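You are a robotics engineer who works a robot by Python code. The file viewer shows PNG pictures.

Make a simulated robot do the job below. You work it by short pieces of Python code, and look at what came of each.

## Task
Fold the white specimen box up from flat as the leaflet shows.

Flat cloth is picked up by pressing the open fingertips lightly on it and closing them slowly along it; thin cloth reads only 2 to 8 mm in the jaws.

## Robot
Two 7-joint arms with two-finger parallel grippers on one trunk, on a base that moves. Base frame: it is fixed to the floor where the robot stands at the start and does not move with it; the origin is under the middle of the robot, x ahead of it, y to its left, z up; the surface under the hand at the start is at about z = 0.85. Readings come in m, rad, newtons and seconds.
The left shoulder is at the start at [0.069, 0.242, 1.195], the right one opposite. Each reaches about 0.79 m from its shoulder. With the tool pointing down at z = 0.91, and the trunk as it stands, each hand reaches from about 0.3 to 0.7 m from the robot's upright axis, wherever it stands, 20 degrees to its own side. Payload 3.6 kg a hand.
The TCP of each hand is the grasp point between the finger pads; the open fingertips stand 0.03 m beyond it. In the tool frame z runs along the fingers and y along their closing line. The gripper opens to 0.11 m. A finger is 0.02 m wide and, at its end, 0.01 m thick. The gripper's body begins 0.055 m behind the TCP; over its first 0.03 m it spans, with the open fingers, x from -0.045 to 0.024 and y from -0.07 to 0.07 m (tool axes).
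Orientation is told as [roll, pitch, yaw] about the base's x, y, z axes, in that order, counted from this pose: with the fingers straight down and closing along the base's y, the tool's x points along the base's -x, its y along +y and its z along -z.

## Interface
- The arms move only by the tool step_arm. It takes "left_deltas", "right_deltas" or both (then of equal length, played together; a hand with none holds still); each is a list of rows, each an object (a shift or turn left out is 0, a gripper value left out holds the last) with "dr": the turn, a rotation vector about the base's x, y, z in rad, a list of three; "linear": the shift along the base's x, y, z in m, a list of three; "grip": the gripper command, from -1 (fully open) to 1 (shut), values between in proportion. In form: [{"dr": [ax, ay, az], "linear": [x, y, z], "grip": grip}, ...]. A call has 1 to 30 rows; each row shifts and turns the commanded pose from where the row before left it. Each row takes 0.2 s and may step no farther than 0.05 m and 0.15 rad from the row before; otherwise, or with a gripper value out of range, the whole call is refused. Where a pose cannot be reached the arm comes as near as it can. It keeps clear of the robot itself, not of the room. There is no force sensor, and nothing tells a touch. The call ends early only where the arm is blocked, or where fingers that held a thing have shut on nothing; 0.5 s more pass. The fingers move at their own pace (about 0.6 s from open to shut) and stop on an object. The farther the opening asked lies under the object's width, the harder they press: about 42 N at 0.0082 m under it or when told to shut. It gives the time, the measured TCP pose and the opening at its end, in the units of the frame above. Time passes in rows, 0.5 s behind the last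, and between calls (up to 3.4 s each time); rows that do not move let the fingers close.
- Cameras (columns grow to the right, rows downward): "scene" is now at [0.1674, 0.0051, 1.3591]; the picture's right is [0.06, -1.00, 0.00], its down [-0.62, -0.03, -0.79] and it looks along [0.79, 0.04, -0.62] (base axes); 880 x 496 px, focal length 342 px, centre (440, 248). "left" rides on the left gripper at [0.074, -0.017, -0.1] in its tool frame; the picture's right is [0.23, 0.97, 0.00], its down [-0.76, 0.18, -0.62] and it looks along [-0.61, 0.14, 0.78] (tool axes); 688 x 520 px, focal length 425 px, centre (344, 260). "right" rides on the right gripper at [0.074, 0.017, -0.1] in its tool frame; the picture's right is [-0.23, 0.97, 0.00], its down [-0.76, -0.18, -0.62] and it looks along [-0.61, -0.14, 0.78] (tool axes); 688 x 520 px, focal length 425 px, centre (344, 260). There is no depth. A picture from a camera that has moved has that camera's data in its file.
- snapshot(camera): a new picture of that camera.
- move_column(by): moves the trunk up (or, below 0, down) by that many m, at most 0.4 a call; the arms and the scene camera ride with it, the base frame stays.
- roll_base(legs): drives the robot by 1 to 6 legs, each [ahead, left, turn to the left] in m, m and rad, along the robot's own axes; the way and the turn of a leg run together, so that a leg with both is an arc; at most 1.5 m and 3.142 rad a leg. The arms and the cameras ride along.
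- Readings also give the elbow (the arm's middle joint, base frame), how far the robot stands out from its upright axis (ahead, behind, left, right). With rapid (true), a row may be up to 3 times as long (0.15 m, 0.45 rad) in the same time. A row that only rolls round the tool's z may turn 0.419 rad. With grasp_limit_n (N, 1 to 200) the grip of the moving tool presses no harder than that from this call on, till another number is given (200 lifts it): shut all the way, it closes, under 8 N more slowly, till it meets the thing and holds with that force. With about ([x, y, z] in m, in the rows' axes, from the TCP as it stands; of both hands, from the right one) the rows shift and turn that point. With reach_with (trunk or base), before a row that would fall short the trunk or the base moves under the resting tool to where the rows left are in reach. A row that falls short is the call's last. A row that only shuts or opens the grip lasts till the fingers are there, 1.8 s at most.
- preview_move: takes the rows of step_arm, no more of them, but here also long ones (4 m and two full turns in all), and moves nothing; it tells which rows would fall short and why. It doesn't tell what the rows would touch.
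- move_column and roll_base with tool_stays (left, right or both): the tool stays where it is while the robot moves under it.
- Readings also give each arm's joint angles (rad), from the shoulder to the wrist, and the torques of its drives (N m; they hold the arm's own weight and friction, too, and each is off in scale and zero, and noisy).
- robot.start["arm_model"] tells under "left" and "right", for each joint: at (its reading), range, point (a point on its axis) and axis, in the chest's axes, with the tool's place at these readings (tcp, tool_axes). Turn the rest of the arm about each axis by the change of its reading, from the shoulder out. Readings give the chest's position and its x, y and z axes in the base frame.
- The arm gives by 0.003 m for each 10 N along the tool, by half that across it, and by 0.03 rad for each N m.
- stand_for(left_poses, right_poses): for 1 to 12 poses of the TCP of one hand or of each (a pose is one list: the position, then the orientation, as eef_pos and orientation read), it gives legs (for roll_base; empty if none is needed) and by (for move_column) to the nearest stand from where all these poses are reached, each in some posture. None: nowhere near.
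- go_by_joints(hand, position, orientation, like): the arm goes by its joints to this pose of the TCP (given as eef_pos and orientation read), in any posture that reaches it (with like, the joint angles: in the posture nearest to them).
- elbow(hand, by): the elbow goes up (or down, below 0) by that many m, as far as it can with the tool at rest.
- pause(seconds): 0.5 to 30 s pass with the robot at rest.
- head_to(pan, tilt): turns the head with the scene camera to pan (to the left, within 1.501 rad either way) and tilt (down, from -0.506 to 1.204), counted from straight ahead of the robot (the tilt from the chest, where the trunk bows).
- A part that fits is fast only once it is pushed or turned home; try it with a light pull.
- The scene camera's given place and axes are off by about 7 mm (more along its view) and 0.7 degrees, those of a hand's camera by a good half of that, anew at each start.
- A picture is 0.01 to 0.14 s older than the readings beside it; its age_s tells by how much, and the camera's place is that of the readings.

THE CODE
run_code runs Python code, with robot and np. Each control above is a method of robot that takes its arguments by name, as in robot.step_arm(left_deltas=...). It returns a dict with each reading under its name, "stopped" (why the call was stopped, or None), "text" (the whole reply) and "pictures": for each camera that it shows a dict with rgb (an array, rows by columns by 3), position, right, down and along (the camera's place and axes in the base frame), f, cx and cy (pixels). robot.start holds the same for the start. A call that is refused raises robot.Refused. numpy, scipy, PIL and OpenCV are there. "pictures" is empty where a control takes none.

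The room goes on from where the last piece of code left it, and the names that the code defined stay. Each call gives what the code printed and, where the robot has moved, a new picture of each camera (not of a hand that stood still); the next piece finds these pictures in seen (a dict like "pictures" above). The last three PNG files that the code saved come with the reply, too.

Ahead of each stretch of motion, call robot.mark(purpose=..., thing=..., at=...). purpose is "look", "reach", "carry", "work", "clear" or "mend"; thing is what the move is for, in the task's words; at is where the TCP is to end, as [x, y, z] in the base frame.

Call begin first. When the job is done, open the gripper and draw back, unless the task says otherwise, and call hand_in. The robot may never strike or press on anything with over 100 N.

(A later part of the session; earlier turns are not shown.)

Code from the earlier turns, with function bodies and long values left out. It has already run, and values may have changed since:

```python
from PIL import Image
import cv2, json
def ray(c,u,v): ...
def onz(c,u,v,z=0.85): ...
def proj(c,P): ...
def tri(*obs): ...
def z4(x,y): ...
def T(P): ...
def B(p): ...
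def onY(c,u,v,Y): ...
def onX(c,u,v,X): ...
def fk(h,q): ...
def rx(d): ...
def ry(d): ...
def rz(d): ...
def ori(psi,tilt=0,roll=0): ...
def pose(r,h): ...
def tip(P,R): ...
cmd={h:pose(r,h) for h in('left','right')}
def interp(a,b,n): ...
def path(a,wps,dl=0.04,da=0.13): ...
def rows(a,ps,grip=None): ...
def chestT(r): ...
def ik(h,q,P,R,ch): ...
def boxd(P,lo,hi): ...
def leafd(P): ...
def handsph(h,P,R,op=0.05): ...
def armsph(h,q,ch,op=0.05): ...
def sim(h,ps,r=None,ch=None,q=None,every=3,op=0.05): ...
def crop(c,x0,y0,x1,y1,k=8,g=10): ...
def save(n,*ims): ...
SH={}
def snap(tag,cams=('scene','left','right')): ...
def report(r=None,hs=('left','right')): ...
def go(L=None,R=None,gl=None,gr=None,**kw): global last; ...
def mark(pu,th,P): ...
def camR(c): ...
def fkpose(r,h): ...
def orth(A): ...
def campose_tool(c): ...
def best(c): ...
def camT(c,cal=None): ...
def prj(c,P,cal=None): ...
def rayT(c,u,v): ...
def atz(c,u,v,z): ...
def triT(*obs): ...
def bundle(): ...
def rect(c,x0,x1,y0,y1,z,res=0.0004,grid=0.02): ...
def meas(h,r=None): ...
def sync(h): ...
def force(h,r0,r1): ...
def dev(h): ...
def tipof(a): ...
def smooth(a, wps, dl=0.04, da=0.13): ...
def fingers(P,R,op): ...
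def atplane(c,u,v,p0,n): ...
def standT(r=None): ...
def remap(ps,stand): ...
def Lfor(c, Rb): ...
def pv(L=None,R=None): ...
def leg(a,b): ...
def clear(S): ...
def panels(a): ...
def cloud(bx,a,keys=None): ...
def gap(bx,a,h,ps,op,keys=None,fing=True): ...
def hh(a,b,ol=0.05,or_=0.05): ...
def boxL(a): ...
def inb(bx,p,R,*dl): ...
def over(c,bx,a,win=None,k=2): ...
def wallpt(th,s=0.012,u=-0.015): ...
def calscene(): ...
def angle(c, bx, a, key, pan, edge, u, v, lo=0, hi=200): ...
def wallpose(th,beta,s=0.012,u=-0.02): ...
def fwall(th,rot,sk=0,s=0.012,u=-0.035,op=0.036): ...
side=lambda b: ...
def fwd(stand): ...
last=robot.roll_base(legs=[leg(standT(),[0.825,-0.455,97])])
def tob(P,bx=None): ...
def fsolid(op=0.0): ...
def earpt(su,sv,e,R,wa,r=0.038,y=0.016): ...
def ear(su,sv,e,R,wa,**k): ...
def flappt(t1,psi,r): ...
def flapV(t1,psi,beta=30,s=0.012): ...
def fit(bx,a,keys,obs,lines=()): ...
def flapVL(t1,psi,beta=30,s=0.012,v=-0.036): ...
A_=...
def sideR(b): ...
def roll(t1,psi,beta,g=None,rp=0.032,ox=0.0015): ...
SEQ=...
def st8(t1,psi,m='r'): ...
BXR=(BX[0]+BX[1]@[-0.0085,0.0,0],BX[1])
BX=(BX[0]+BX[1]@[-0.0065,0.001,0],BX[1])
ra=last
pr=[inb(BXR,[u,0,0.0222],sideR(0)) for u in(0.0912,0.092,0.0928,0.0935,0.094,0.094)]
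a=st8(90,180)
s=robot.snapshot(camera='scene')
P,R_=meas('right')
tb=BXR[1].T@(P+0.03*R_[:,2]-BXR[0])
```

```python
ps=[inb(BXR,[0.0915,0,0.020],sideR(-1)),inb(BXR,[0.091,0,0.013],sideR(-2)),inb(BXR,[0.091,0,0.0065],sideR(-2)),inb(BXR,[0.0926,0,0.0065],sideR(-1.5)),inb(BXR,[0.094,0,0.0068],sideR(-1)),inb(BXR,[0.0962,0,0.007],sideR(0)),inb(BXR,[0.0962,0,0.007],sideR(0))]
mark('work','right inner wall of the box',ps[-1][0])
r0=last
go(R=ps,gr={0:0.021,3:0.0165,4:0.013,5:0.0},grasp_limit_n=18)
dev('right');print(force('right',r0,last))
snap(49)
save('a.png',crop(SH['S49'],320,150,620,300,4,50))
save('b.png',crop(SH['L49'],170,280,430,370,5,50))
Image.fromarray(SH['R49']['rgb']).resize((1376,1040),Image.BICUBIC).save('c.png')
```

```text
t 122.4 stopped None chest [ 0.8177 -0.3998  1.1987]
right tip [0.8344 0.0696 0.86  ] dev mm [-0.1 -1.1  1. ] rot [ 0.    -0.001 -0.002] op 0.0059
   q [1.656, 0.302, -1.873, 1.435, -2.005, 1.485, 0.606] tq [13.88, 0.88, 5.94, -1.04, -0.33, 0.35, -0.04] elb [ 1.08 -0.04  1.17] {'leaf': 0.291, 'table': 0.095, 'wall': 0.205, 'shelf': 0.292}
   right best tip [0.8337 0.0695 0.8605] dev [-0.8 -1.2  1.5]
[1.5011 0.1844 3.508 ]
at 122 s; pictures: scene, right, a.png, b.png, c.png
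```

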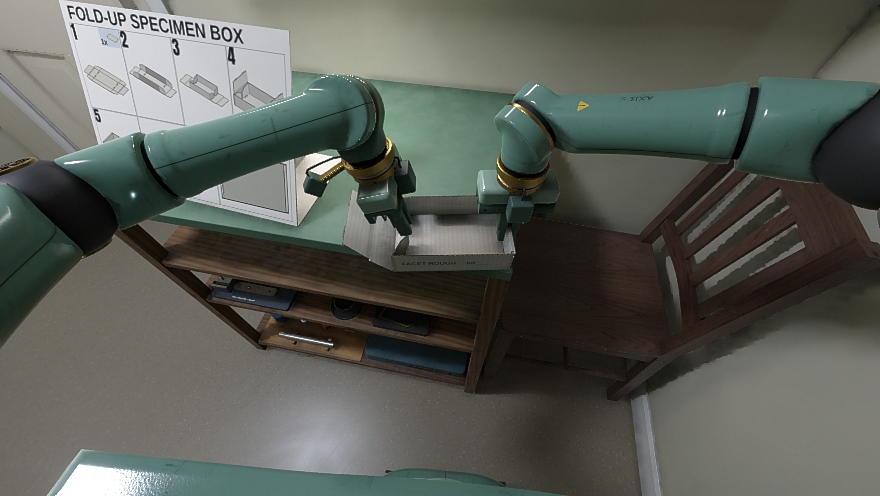

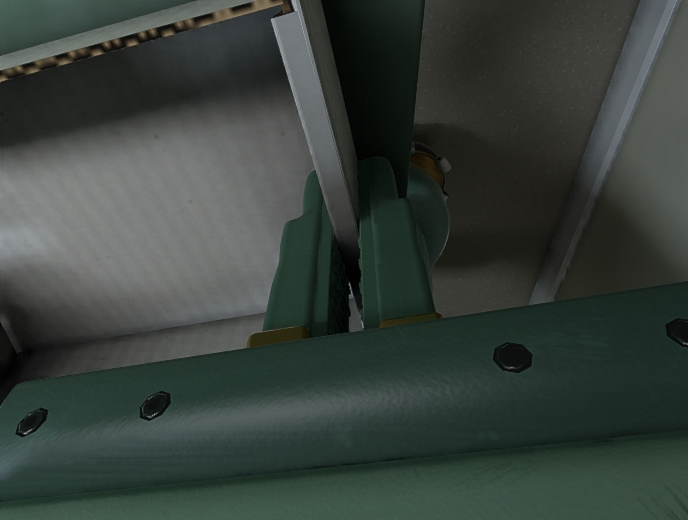

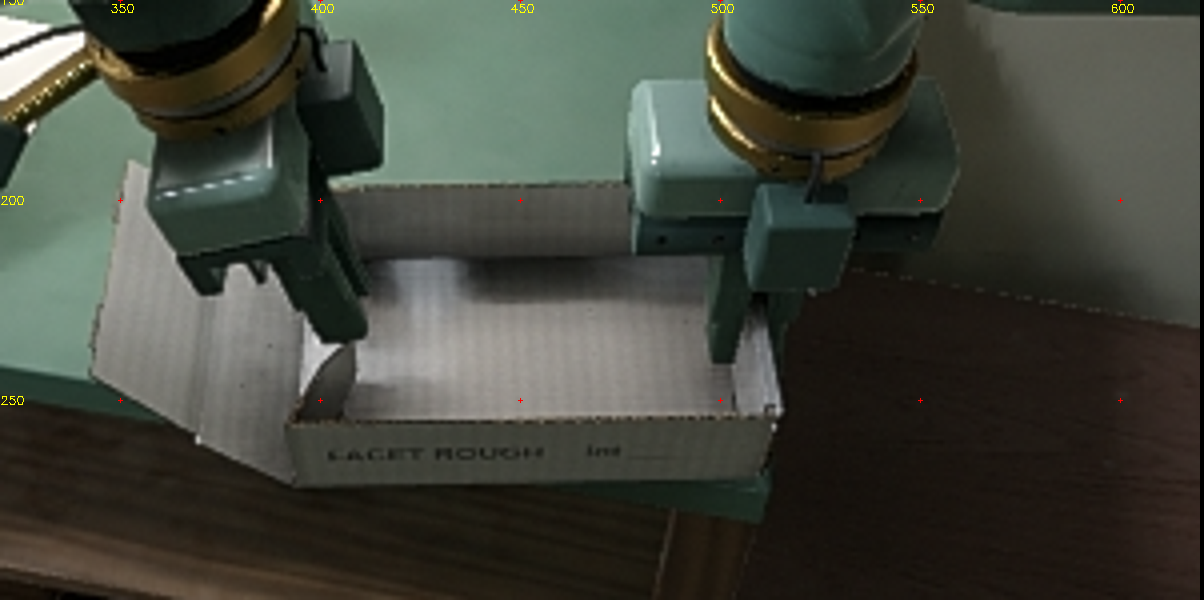

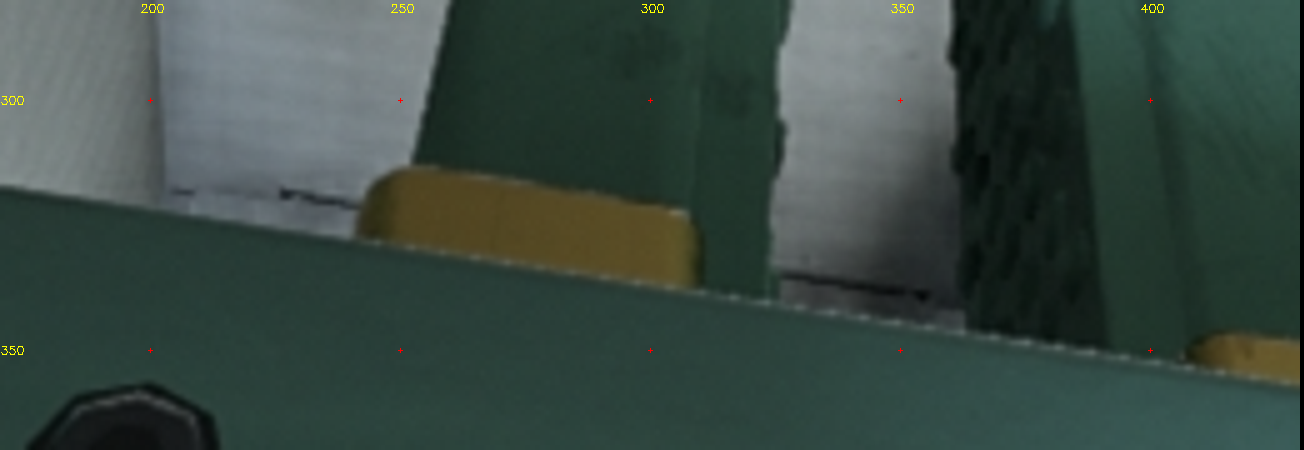

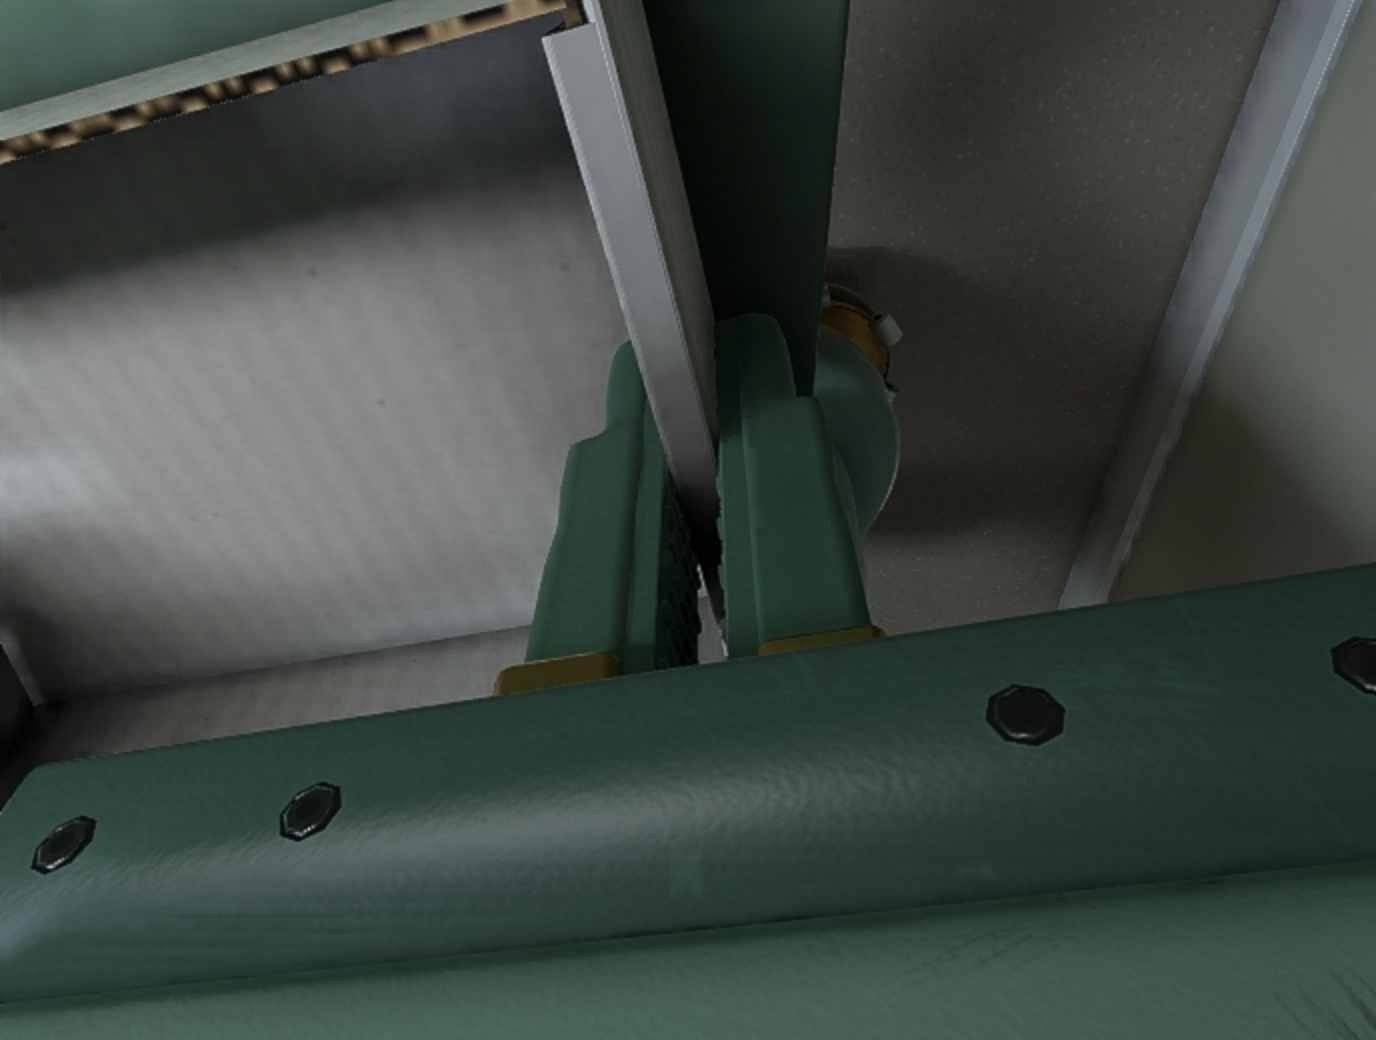

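```python
def avg(cam,n=8):
    cs=[robot.snapshot(camera=cam)['pictures'][cam] for i in range(n)]
    return dict(cs[0],rgb=np.mean([c['rgb'] for c in cs],0).round().astype(np.uint8),cam=cam,r=last)
def gam(c,g=0.6): return dict(c,rgb=(255*(c['rgb']/255.)**g).astype(np.uint8))
SH['L49']=avg('left');SH['S49']=avg('scene');SH['R49']=avg('right')
save('a.png',crop(SH['L49'],195,305,245,330,14,10),crop(SH['L49'],320,325,370,350,14,10))
save('b.png',crop(SH['L48'],195,300,245,325,14,10),crop(SH['L48'],320,318,370,343,14,10))
save('c.png',crop(gam(SH['S49']),485,205,530,275,12,10),crop(gam(SH['R49']),255,0,325,70,12,10))
```

```text
at 122 s; pictures: a.png, b.png, c.png
```

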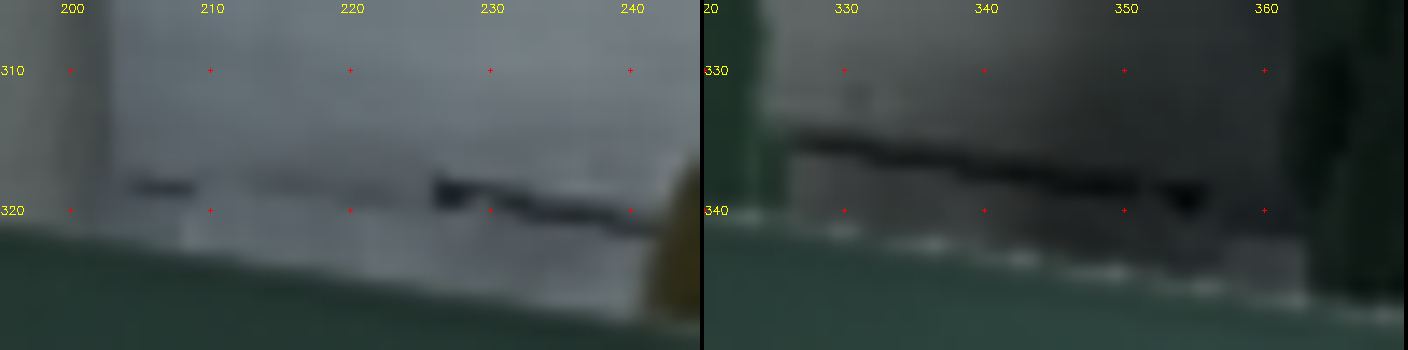

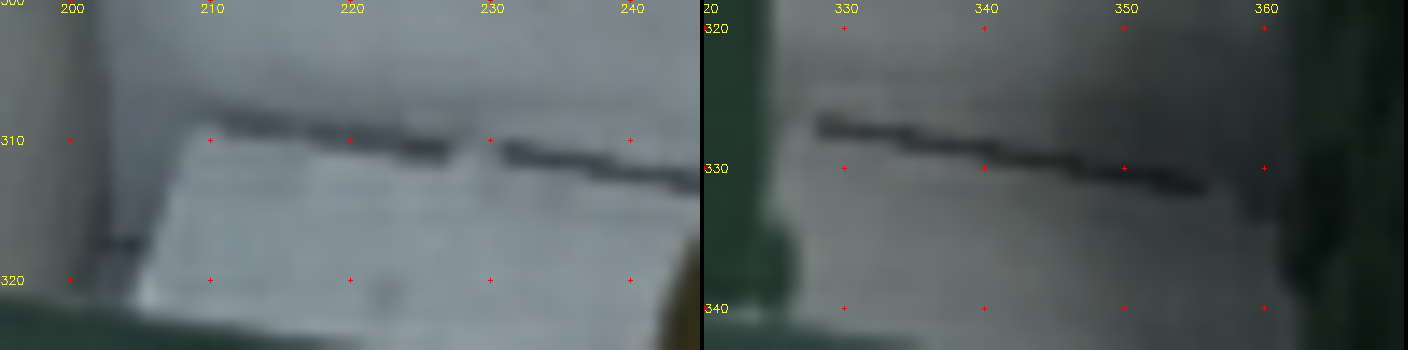

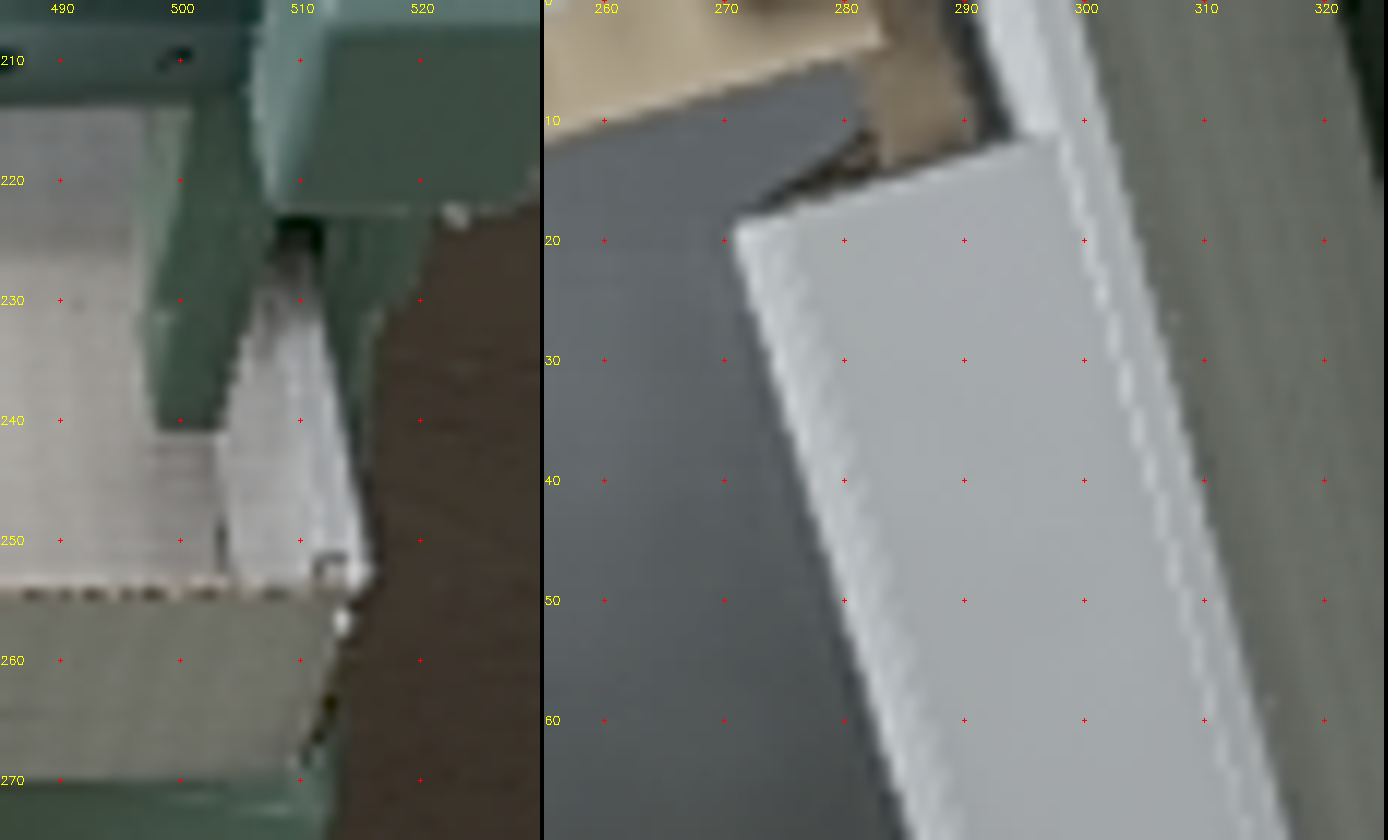

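```python
ps=[inb(BXR,[0.0962,0,z],sideR(0)) for z in (0.0055,0.0035,0.002,0.001)]
mark('work','right inner wall: press its tabs down into the slots',ps[-1][0])
r1=last
go(R=ps,gr={0:0.0},grasp_limit_n=6)
dev('right');print(force('right',r1,last))
SH['L50']=avg('left');SH['S50']=avg('scene');SH['R50']=avg('right')
save('a.png',crop(SH['L50'],195,305,245,330,14,10),crop(SH['L50'],320,325,370,350,14,10))
save('c.png',crop(gam(SH['S50']),485,205,530,275,12,10),crop(gam(SH['R50']),255,0,325,70,12,10))
```

```text
t 123.3 stopped None chest [ 0.8178 -0.4     1.1987]
right tip [0.8336 0.0702 0.8576] dev mm [-0.8 -0.5  4.6] rot [ 0.001  0.001 -0.004] op 0.0068
   q [1.648, 0.302, -1.874, 1.431, -2.011, 1.477, 0.609] tq [10.37, 0.9, 3.86, 0.03, -0.13, 0.11, -0.14] elb [ 1.08 -0.04  1.17] {'leaf': 0.291, 'table': 0.091, 'wall': 0.205, 'shelf': 0.295}
   right best tip [0.8341 0.0701 0.8573] dev [-0.4 -0.7  4.3]
[1.5834 0.3363 8.0749]
at 123 s; pictures: scene, right, a.png, c.png
```

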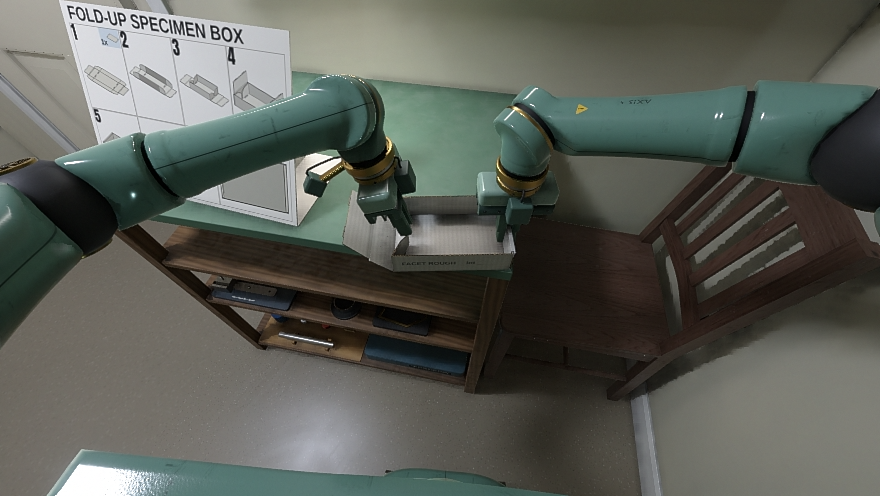

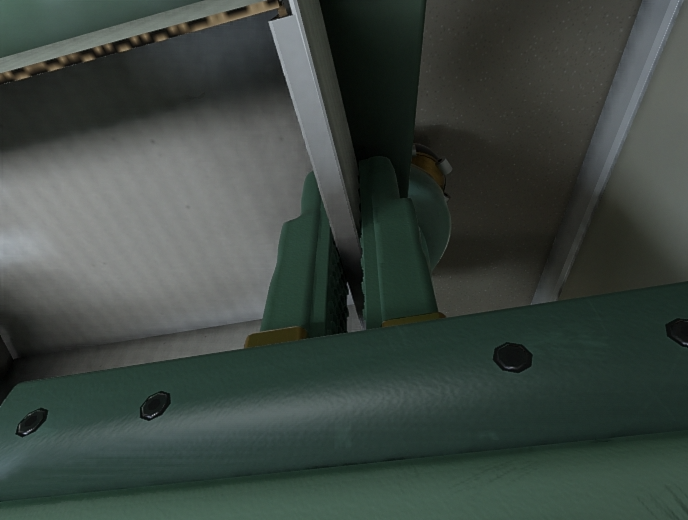

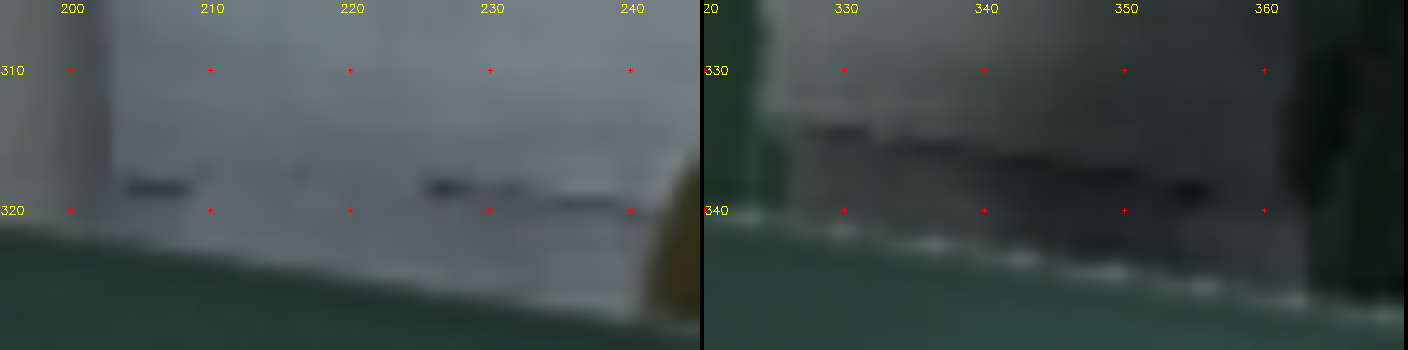

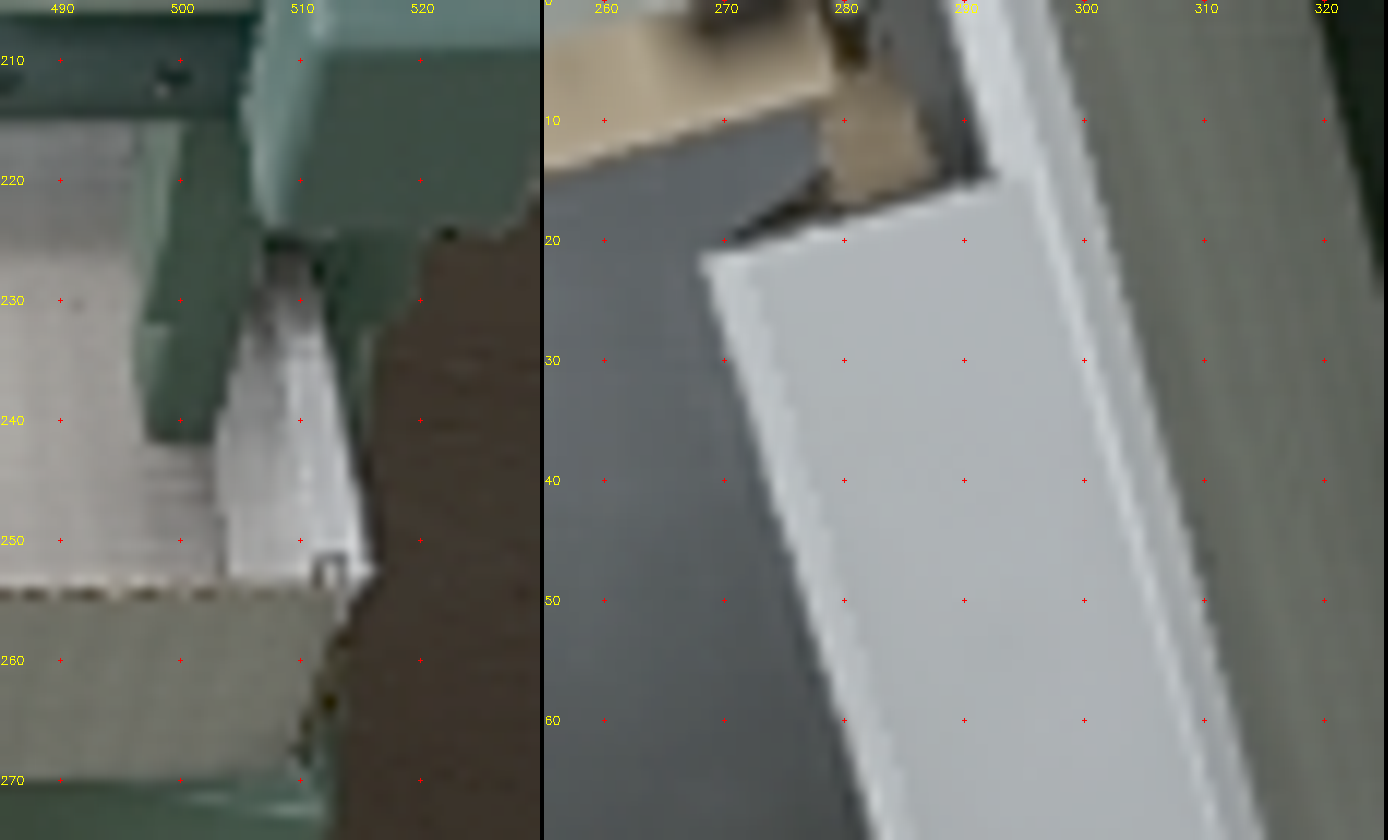

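```python
ps=[inb(BXR,[0.0962,0,z],sideR(0)) for z in (-0.001,-0.003,-0.0035)]
mark('work','right inner wall: press its tabs home',ps[-1][0])
go(R=ps,gr={0:0.0},grasp_limit_n=9)
dev('right');print(force('right',r1,last))
SH['L51']=avg('left');SH['S51']=avg('scene');SH['R51']=avg('right')
save('a.png',crop(SH['L51'],195,305,245,330,14,10),crop(SH['L51'],320,325,370,350,14,10))
save('c.png',crop(gam(SH['S51']),485,205,530,275,12,10),crop(gam(SH['R51']),255,0,325,70,12,10))
```

```text
t 124.2 stopped None chest [ 0.818  -0.4013  1.1989]
right tip [0.8337 0.0708 0.8527] dev mm [-0.8  0.   4.2] rot [ 0.001  0.001 -0.002] op 0.0068
   q [1.639, 0.298, -1.876, 1.422, -2.012, 1.47, 0.609] tq [11.49, 0.86, 4.54, -1.3, -0.69, -0.18, -0.11] elb [ 1.08 -0.04  1.17] {'leaf': 0.291, 'table': 0.087, 'wall': 0.206, 'shelf': 0.298}
   right best tip [0.8339 0.0695 0.8528] dev [-0.5 -1.3  4.3]
[ 1.6356 -2.2967  7.2297]
at 124 s; pictures: scene, right, a.png, c.png
```

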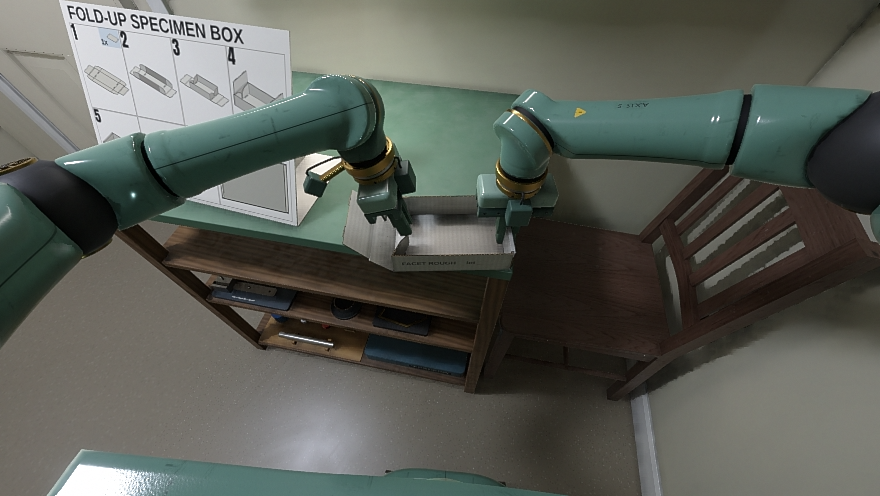

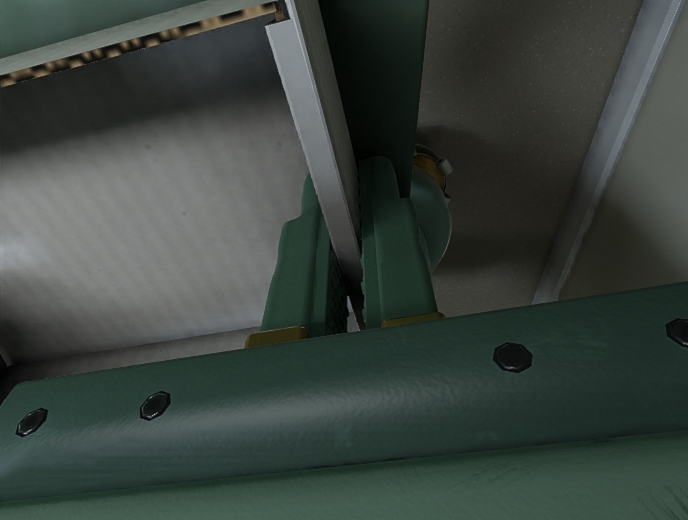

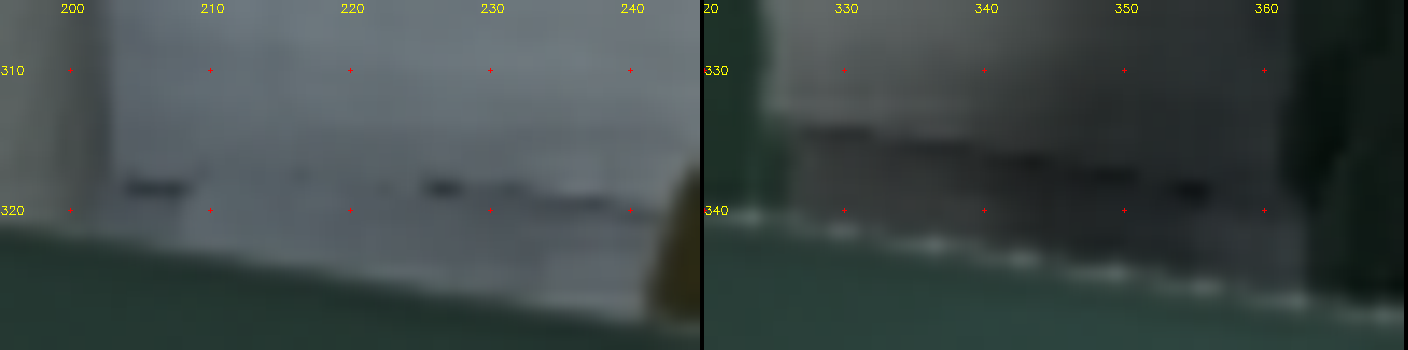

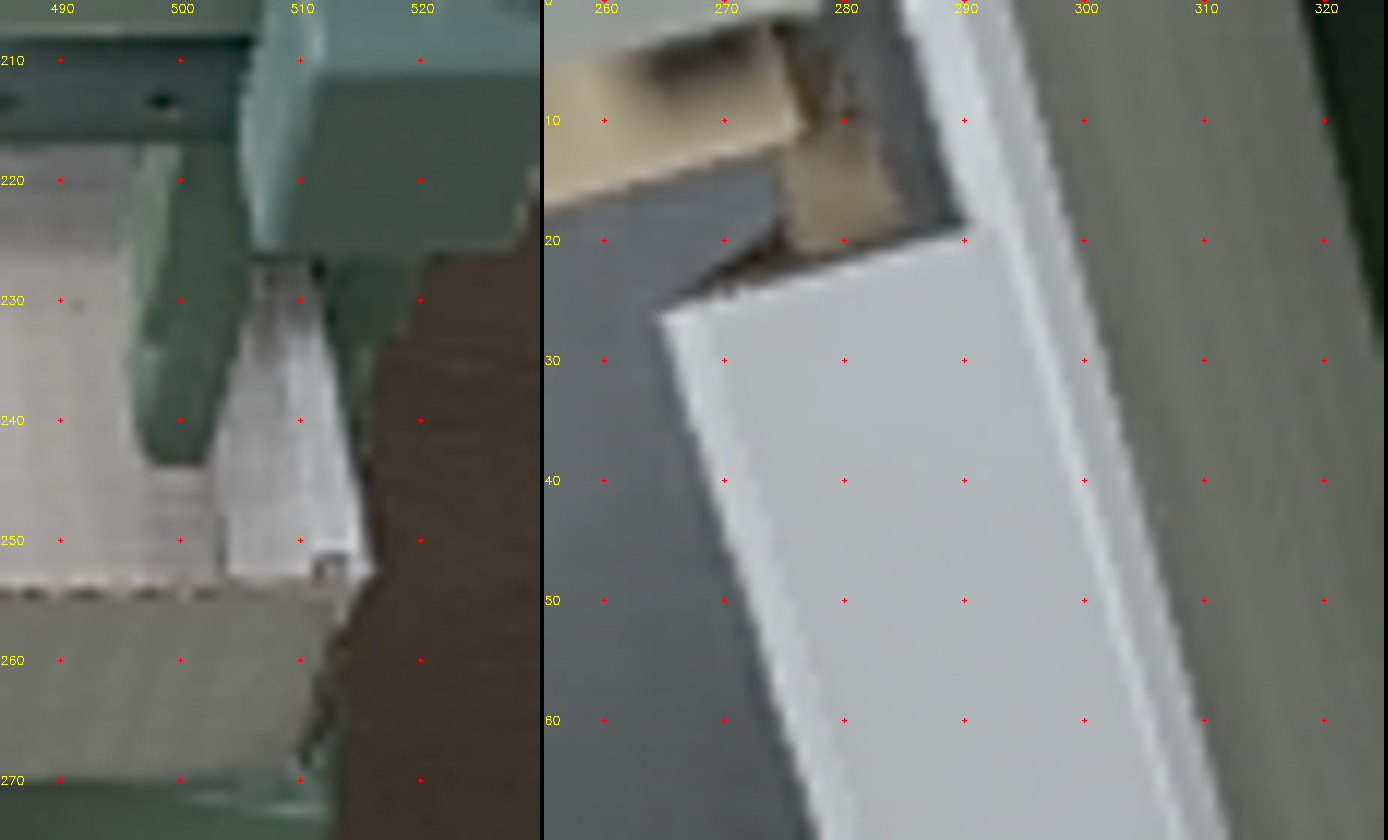

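```python
def dark(c,x0,x1,yf):
    g=c['rgb'].astype(float).mean(2)**2.2;o=[]
    for x in range(x0,x1):
        y=int(round(yf(x)));col=g[y-4:y+5,x];bg=np.linspace(col[:2].mean(),col[-2:].mean(),9);d=(1-col/bg);o.append((d.sum(),(d*np.arange(y-4,y+5)).sum()/d.sum()-yf(x)))
    return np.mean(o,0)
print(dark(SH['L48'],232,240,lambda x:310.6+0.16*(x-232)),dark(SH['L48'],330,348,lambda x:327+0.16*(x-330)))
for k in('L49','L50','L51'): print(k,dark(SH[k],232,240,lambda x:319+0.16*(x-232)),dark(SH[k],330,348,lambda x:334.6+0.16*(x-330)))
print(SEQ,A_)
```

```text
[ 1.2282 -0.1362] [ 1.2771 -0.567 ]
L49 [1.6385 0.721 ] [2.0577 0.6088]
L50 [0.9543 0.3886] [1.7431 0.6429]
L51 [1.0239 0.5254] [1.7603 0.6193]
[(46, 4, 55, 0.047), (53, 8, 55, 0.047), (61, 13, 55, 0.047), (70, 19, 55, 0.047), (78, 26, 55, 0.047), (85, 35, 55, 0.047), (89, 45, 55, 0.047), (90, 56, 52, 0.047), (90, 68, 46, None), (90, 80, 41, None), (90, 92, 35, None), (90, 104, 29, None), (90, 115, 23, None), (90, 126, 17, None), (90, 136, 12, None), (90, 146, 7, None), (90, 155, 3, None), (90, 164, 0, None), (90, 180, 0, None)] {'b': 89, 'f': 89, 'fl': 114, 'bl': 114, 'br': 86, 'fr': 83, 'r1': 46, 'r2': 2, 'r3': 2, 'l1': 46, 'l2': 2, 'l3': 2}
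at 124 s; pictures: none, as the robot has not moved
```

```python
print(list(SH.keys()))
ks=list(SH.keys())[:24]
th=[]
for k in ks:
    im=cv2.resize(SH[k]['rgb'],(330,220),interpolation=cv2.INTER_AREA).copy();cv2.putText(im,k,(5,20),0,0.7,(255,255,0),2);th.append(im)
Image.fromarray(np.vstack([np.hstack(th[i:i+4]) for i in range(0,24,4)])).save('a.png')
Image.fromarray(robot.start['pictures']['scene']['rgb']).resize((1760,992),Image.BICUBIC).save('b.png')
```

```text
['S0', 'L0', 'R0', 'S1', 'S3', 'S4', 'L4', 'S5', 'L5', 'L6', 'S7', 'L7', 'S8', 'L8', 'S9', 'L9', 'S10', 'L10', 'S11', 'L11', 'S12', 'L12', 'R12', 'S13', 'L13', 'R13', 'S14', 'L14', 'R14', 'S15', 'R15', 'S16', 'R16', 'S17', 'R17', 'S18', 'R18', 'S19', 'R19', 'S20', 'R20', 'L20', 'S21', 'L21', 'R21', 'S22', 'L22', 'R22', 'S23', 'L23', 'R23', 'S24', 'L24', 'R24', 'S25', 'L25', 'R25', 'S26', 'L26', 'S27', 'L27', 'R27', 'S28', 'L28', 'R28', 'S29', 'L29', 'R29', 'S30', 'R30', 'S31', 'L31', 'R31', 'S32', 'R32', 'S33', 'L33', 'R33', 'S34', 'L34', 'R34', 'S35', 'L35', 'R35', 'S36', 'L36', 'R36', 'S37', 'L37', 'R37', 'S38', 'L38', 'R38', 'S39', 'L39', 'R39', 'S40', 'L40', 'R40', 'S41', 'L41', 'R41', 'S42', 'L42', 'R42', 'S43', 'L43', 'R43', 'S44', 'L44', 'R44', 'S45', 'L45', 'R45', 'S46', 'L46', 'R46', 'S47', 'L47', 'R47', 'S48', 'L48', 'R48', 'S49', 'L49', 'R49', 'L50', 'S50', 'R50', 'L51', 'S51', 'R51']
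at 124 s; pictures: a.png, b.png
```

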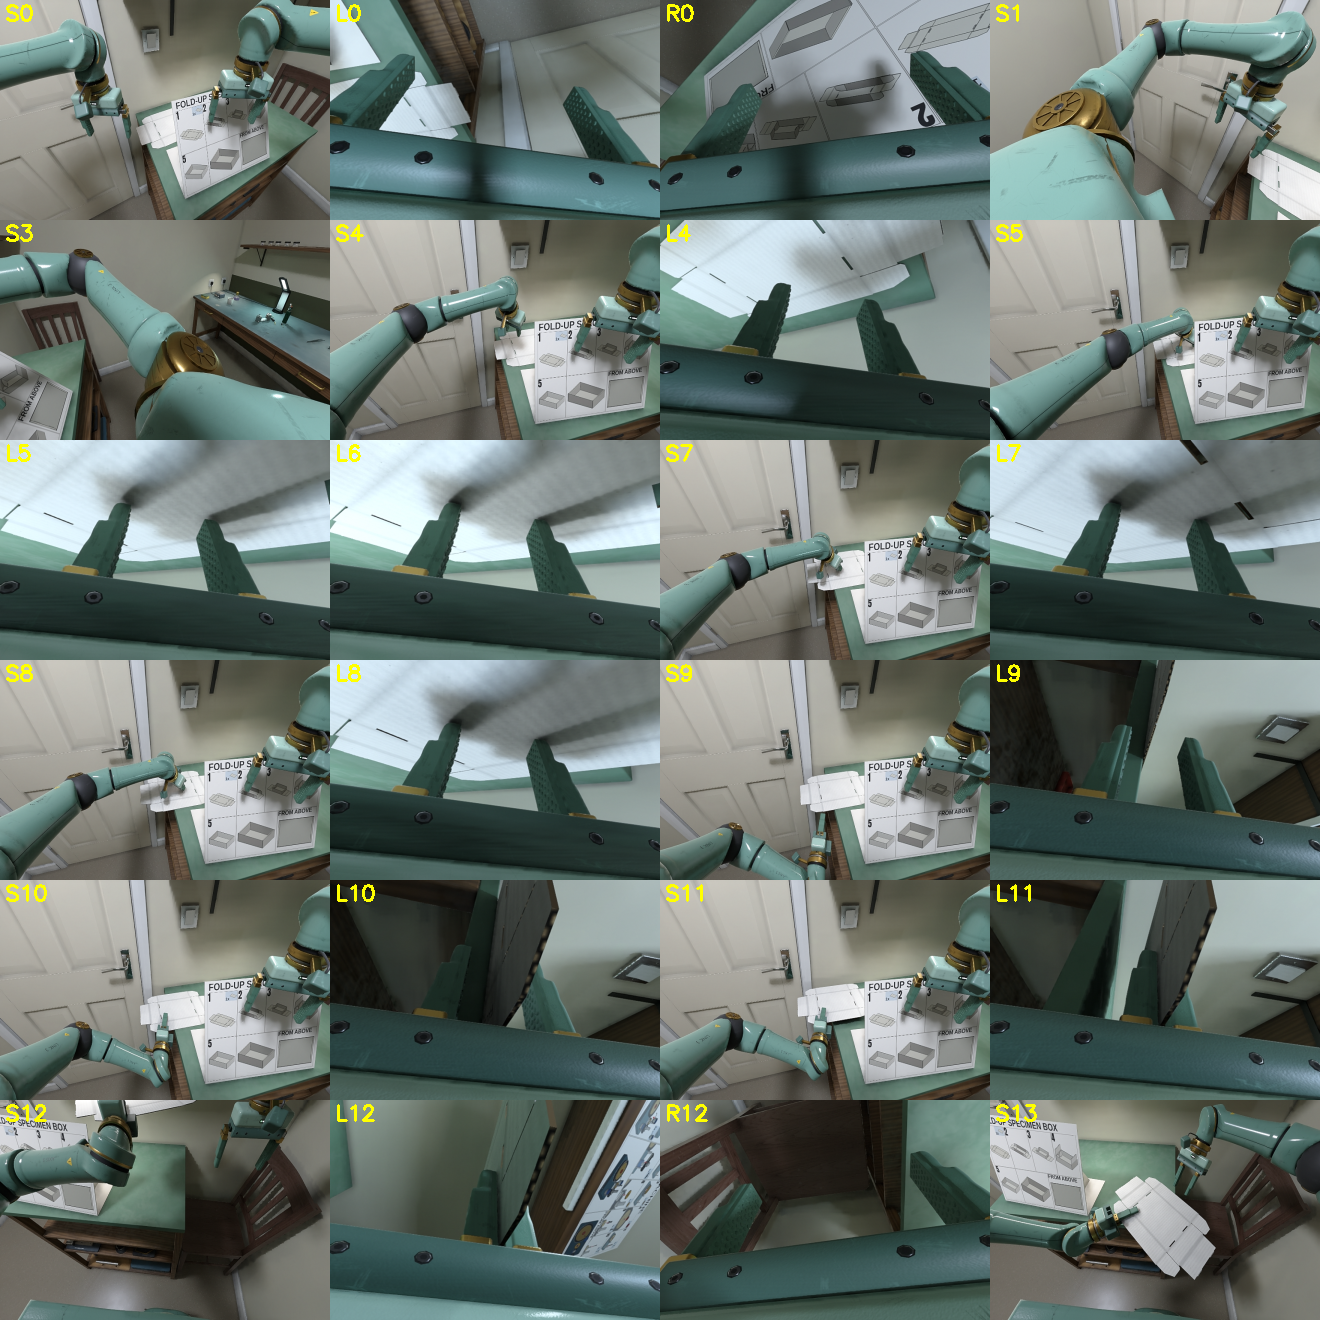

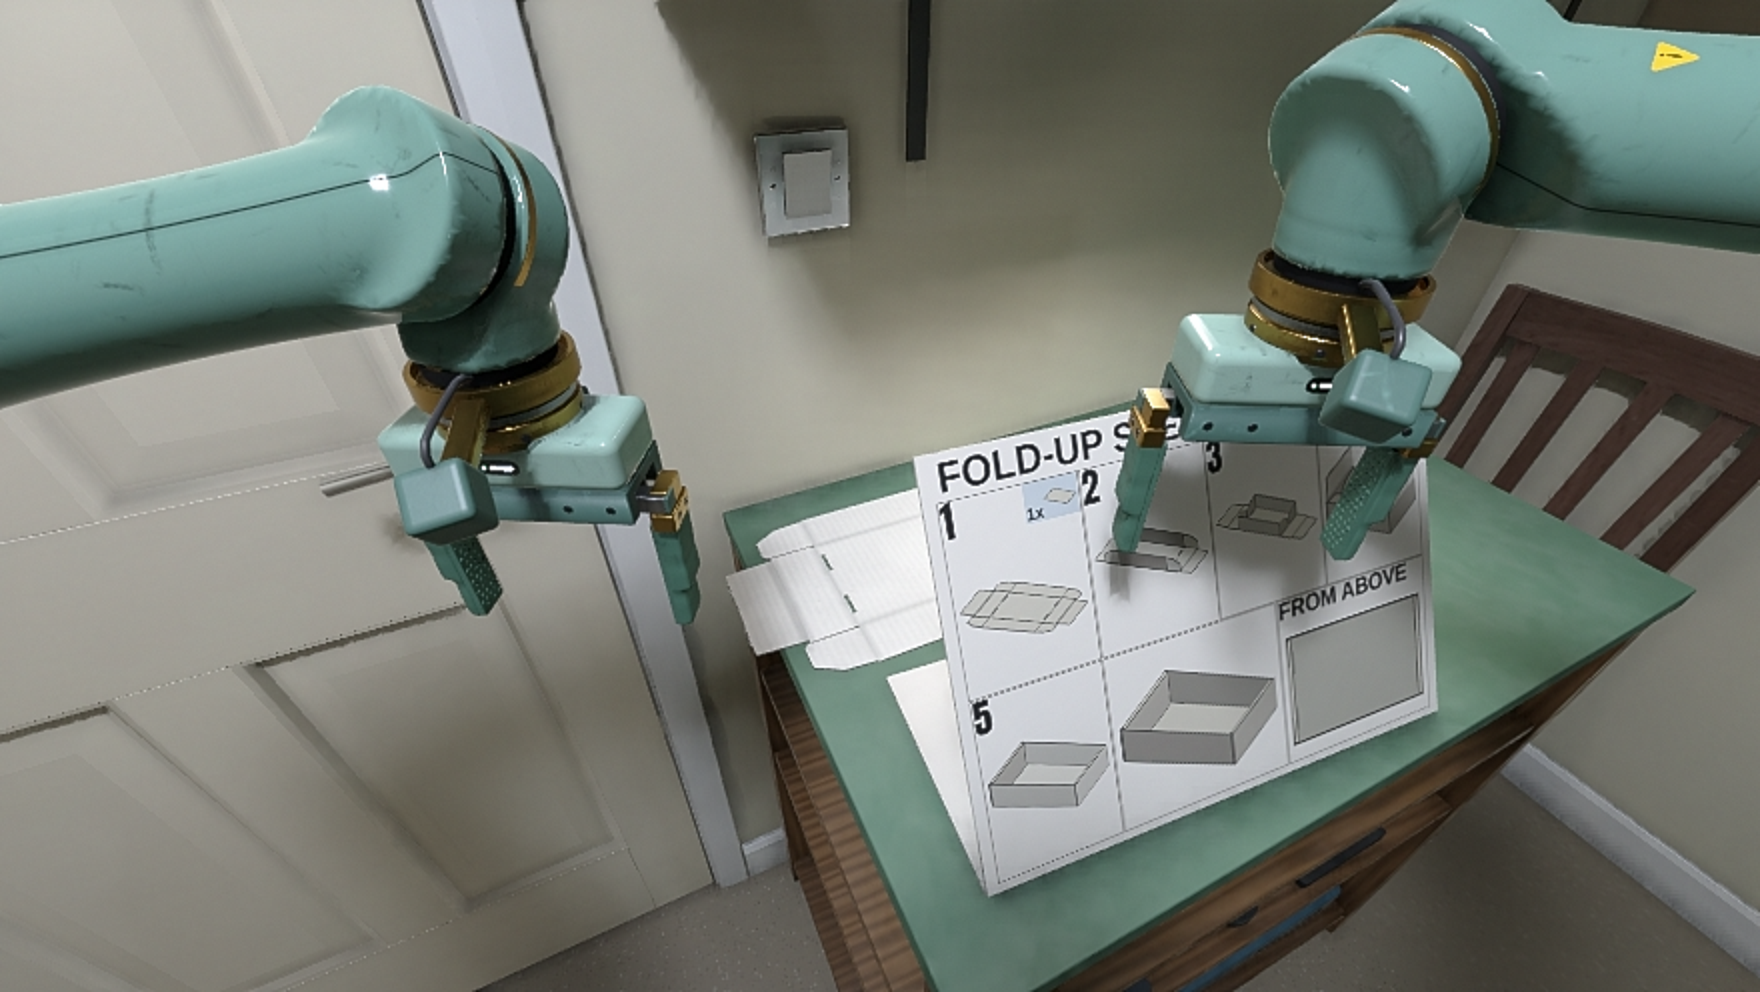

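```python
def rollL(t1,psi,beta,g=None,rp=0.032,ox=0.0015,off=(0,0,0),dl=None):
    p,g,po=roll(t1,psi,beta,g,rp,ox);p=p*[-1,1,1]+off
    return (inb(BX,p,side(-beta)) if dl is None else inb(BX,p,side(-beta),dl)),g
A_.update(br=90,fr=90,r1=90,r2=90,r3=90)
S1=[(44,2,55,.047)]+SEQ[1:7]+[(90,56,52,.047),(90,68,46,.047),(90,80,41,.047),(90,92,35,.043),(90,104,29,.0395),(89,110,25,None),(90,122,18,None),(90,134,12,None),(90,145,7,None),(90,154,3,None),(90,163,0,None)]
for s in S1:
    ps,g=rollL(*s);print(s,np.round(tob(tipof(ps)),4),round(g,4),np.round(roll(*s)[2],4),{k:round(float(v),3) for k,v in clear(handsph('left',*ps[:2],g)).items()},hh(ps,cmd['right'],g,0.007))
save('a.png',over('S51',BX,A_,(320,150,620,300),4))
save('b.png',over('L51',BX,A_,None,2))
print(tob(tipof(cmd['left'])),tob(tipof(meas('left'))))
```

```text
(44, 2, 55, 0.047) [-0.1781  0.      0.0324] 0.047 [0.0961 0.0124] {'leaf': 0.014, 'table': 0.031, 'wall': 0.809, 'shelf': 0.413} 0.189
(53, 8, 55, 0.047) [-0.1645  0.      0.045 ] 0.047 [0.0825 0.0249] {'leaf': 0.017, 'table': 0.043, 'wall': 0.796, 'shelf': 0.402} 0.174
(61, 13, 55, 0.047) [-0.1506  0.      0.0534] 0.047 [0.0687 0.0333] {'leaf': 0.02, 'table': 0.052, 'wall': 0.782, 'shelf': 0.394} 0.16
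(70, 19, 55, 0.047) [-0.1333 -0.      0.0595] 0.047 [0.0513 0.0395] {'leaf': 0.028, 'table': 0.058, 'wall': 0.765, 'shelf': 0.387} 0.142
(78, 26, 55, 0.047) [-0.1159  0.      0.0616] 0.047 [0.034  0.0416] {'leaf': 0.034, 'table': 0.06, 'wall': 0.749, 'shelf': 0.383} 0.125
(85, 35, 55, 0.047) [-0.0989  0.      0.0597] 0.047 [0.017  0.0397] {'leaf': 0.039, 'table': 0.058, 'wall': 0.732, 'shelf': 0.381} 0.108
(89, 45, 55, 0.047) [-0.0879  0.      0.0552] 0.047 [0.006  0.0352] {'leaf': 0.043, 'table': 0.054, 'wall': 0.721, 'shelf': 0.383} 0.097
(90, 56, 52, 0.047) [-0.0832 -0.      0.0508] 0.047 [0.0023 0.0315] {'leaf': 0.048, 'table': 0.055, 'wall': 0.711, 'shelf': 0.377} 0.092
(90, 68, 46, 0.047) [-0.0815  0.      0.0464] 0.047 [0.0025 0.0288] {'leaf': 0.055, 'table': 0.062, 'wall': 0.699, 'shelf': 0.366} 0.088
(90, 80, 41, 0.047) [-0.0806 -0.      0.0413] 0.047 [0.0031 0.0253] {'leaf': 0.06, 'table': 0.066, 'wall': 0.689, 'shelf': 0.358} 0.087
(90, 92, 35, 0.043) [-0.0796 -0.      0.0375] 0.043 [0.002  0.0246] {'leaf': 0.068, 'table': 0.073, 'wall': 0.677, 'shelf': 0.348} 0.088
(90, 104, 29, 0.0395) [-0.0797  0.      0.0334] 0.0395 [0.0019 0.0233] {'leaf': 0.076, 'table': 0.079, 'wall': 0.666, 'shelf': 0.34} 0.09
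(89, 110, 25, None) [-0.0803  0.      0.0326] 0.036 [0.0015 0.0245] {'leaf': 0.081, 'table': 0.085, 'wall': 0.66, 'shelf': 0.334} 0.087
(90, 122, 18, None) [-0.0812  0.      0.0282] 0.0323 [0.0015 0.0229] {'leaf': 0.091, 'table': 0.091, 'wall': 0.648, 'shelf': 0.326} 0.074
(90, 134, 12, None) [-0.0831  0.      0.0247] 0.0274 [0.0015 0.0216] {'leaf': 0.1, 'table': 0.096, 'wall': 0.639, 'shelf': 0.321} 0.065
(90, 145, 7, None) [-0.0853  0.      0.0217] 0.0225 [0.0015 0.0202] {'leaf': 0.106, 'table': 0.1, 'wall': 0.633, 'shelf': 0.318} 0.059
(90, 154, 3, None) [-0.0874  0.      0.0197] 0.0181 [0.0015 0.0192] {'leaf': 0.11, 'table': 0.102, 'wall': 0.629, 'shelf': 0.316} 0.055
(90, 163, 0, None) [-0.0897 -0.      0.0179] 0.0135 [0.0015 0.0179] {'leaf': 0.112, 'table': 0.104, 'wall': 0.626, 'shelf': 0.315} 0.049
[-0.0735 -0.0013  0.0322] [-0.0737  0.0006  0.0345]
at 124 s; pictures: a.png, b.png
```

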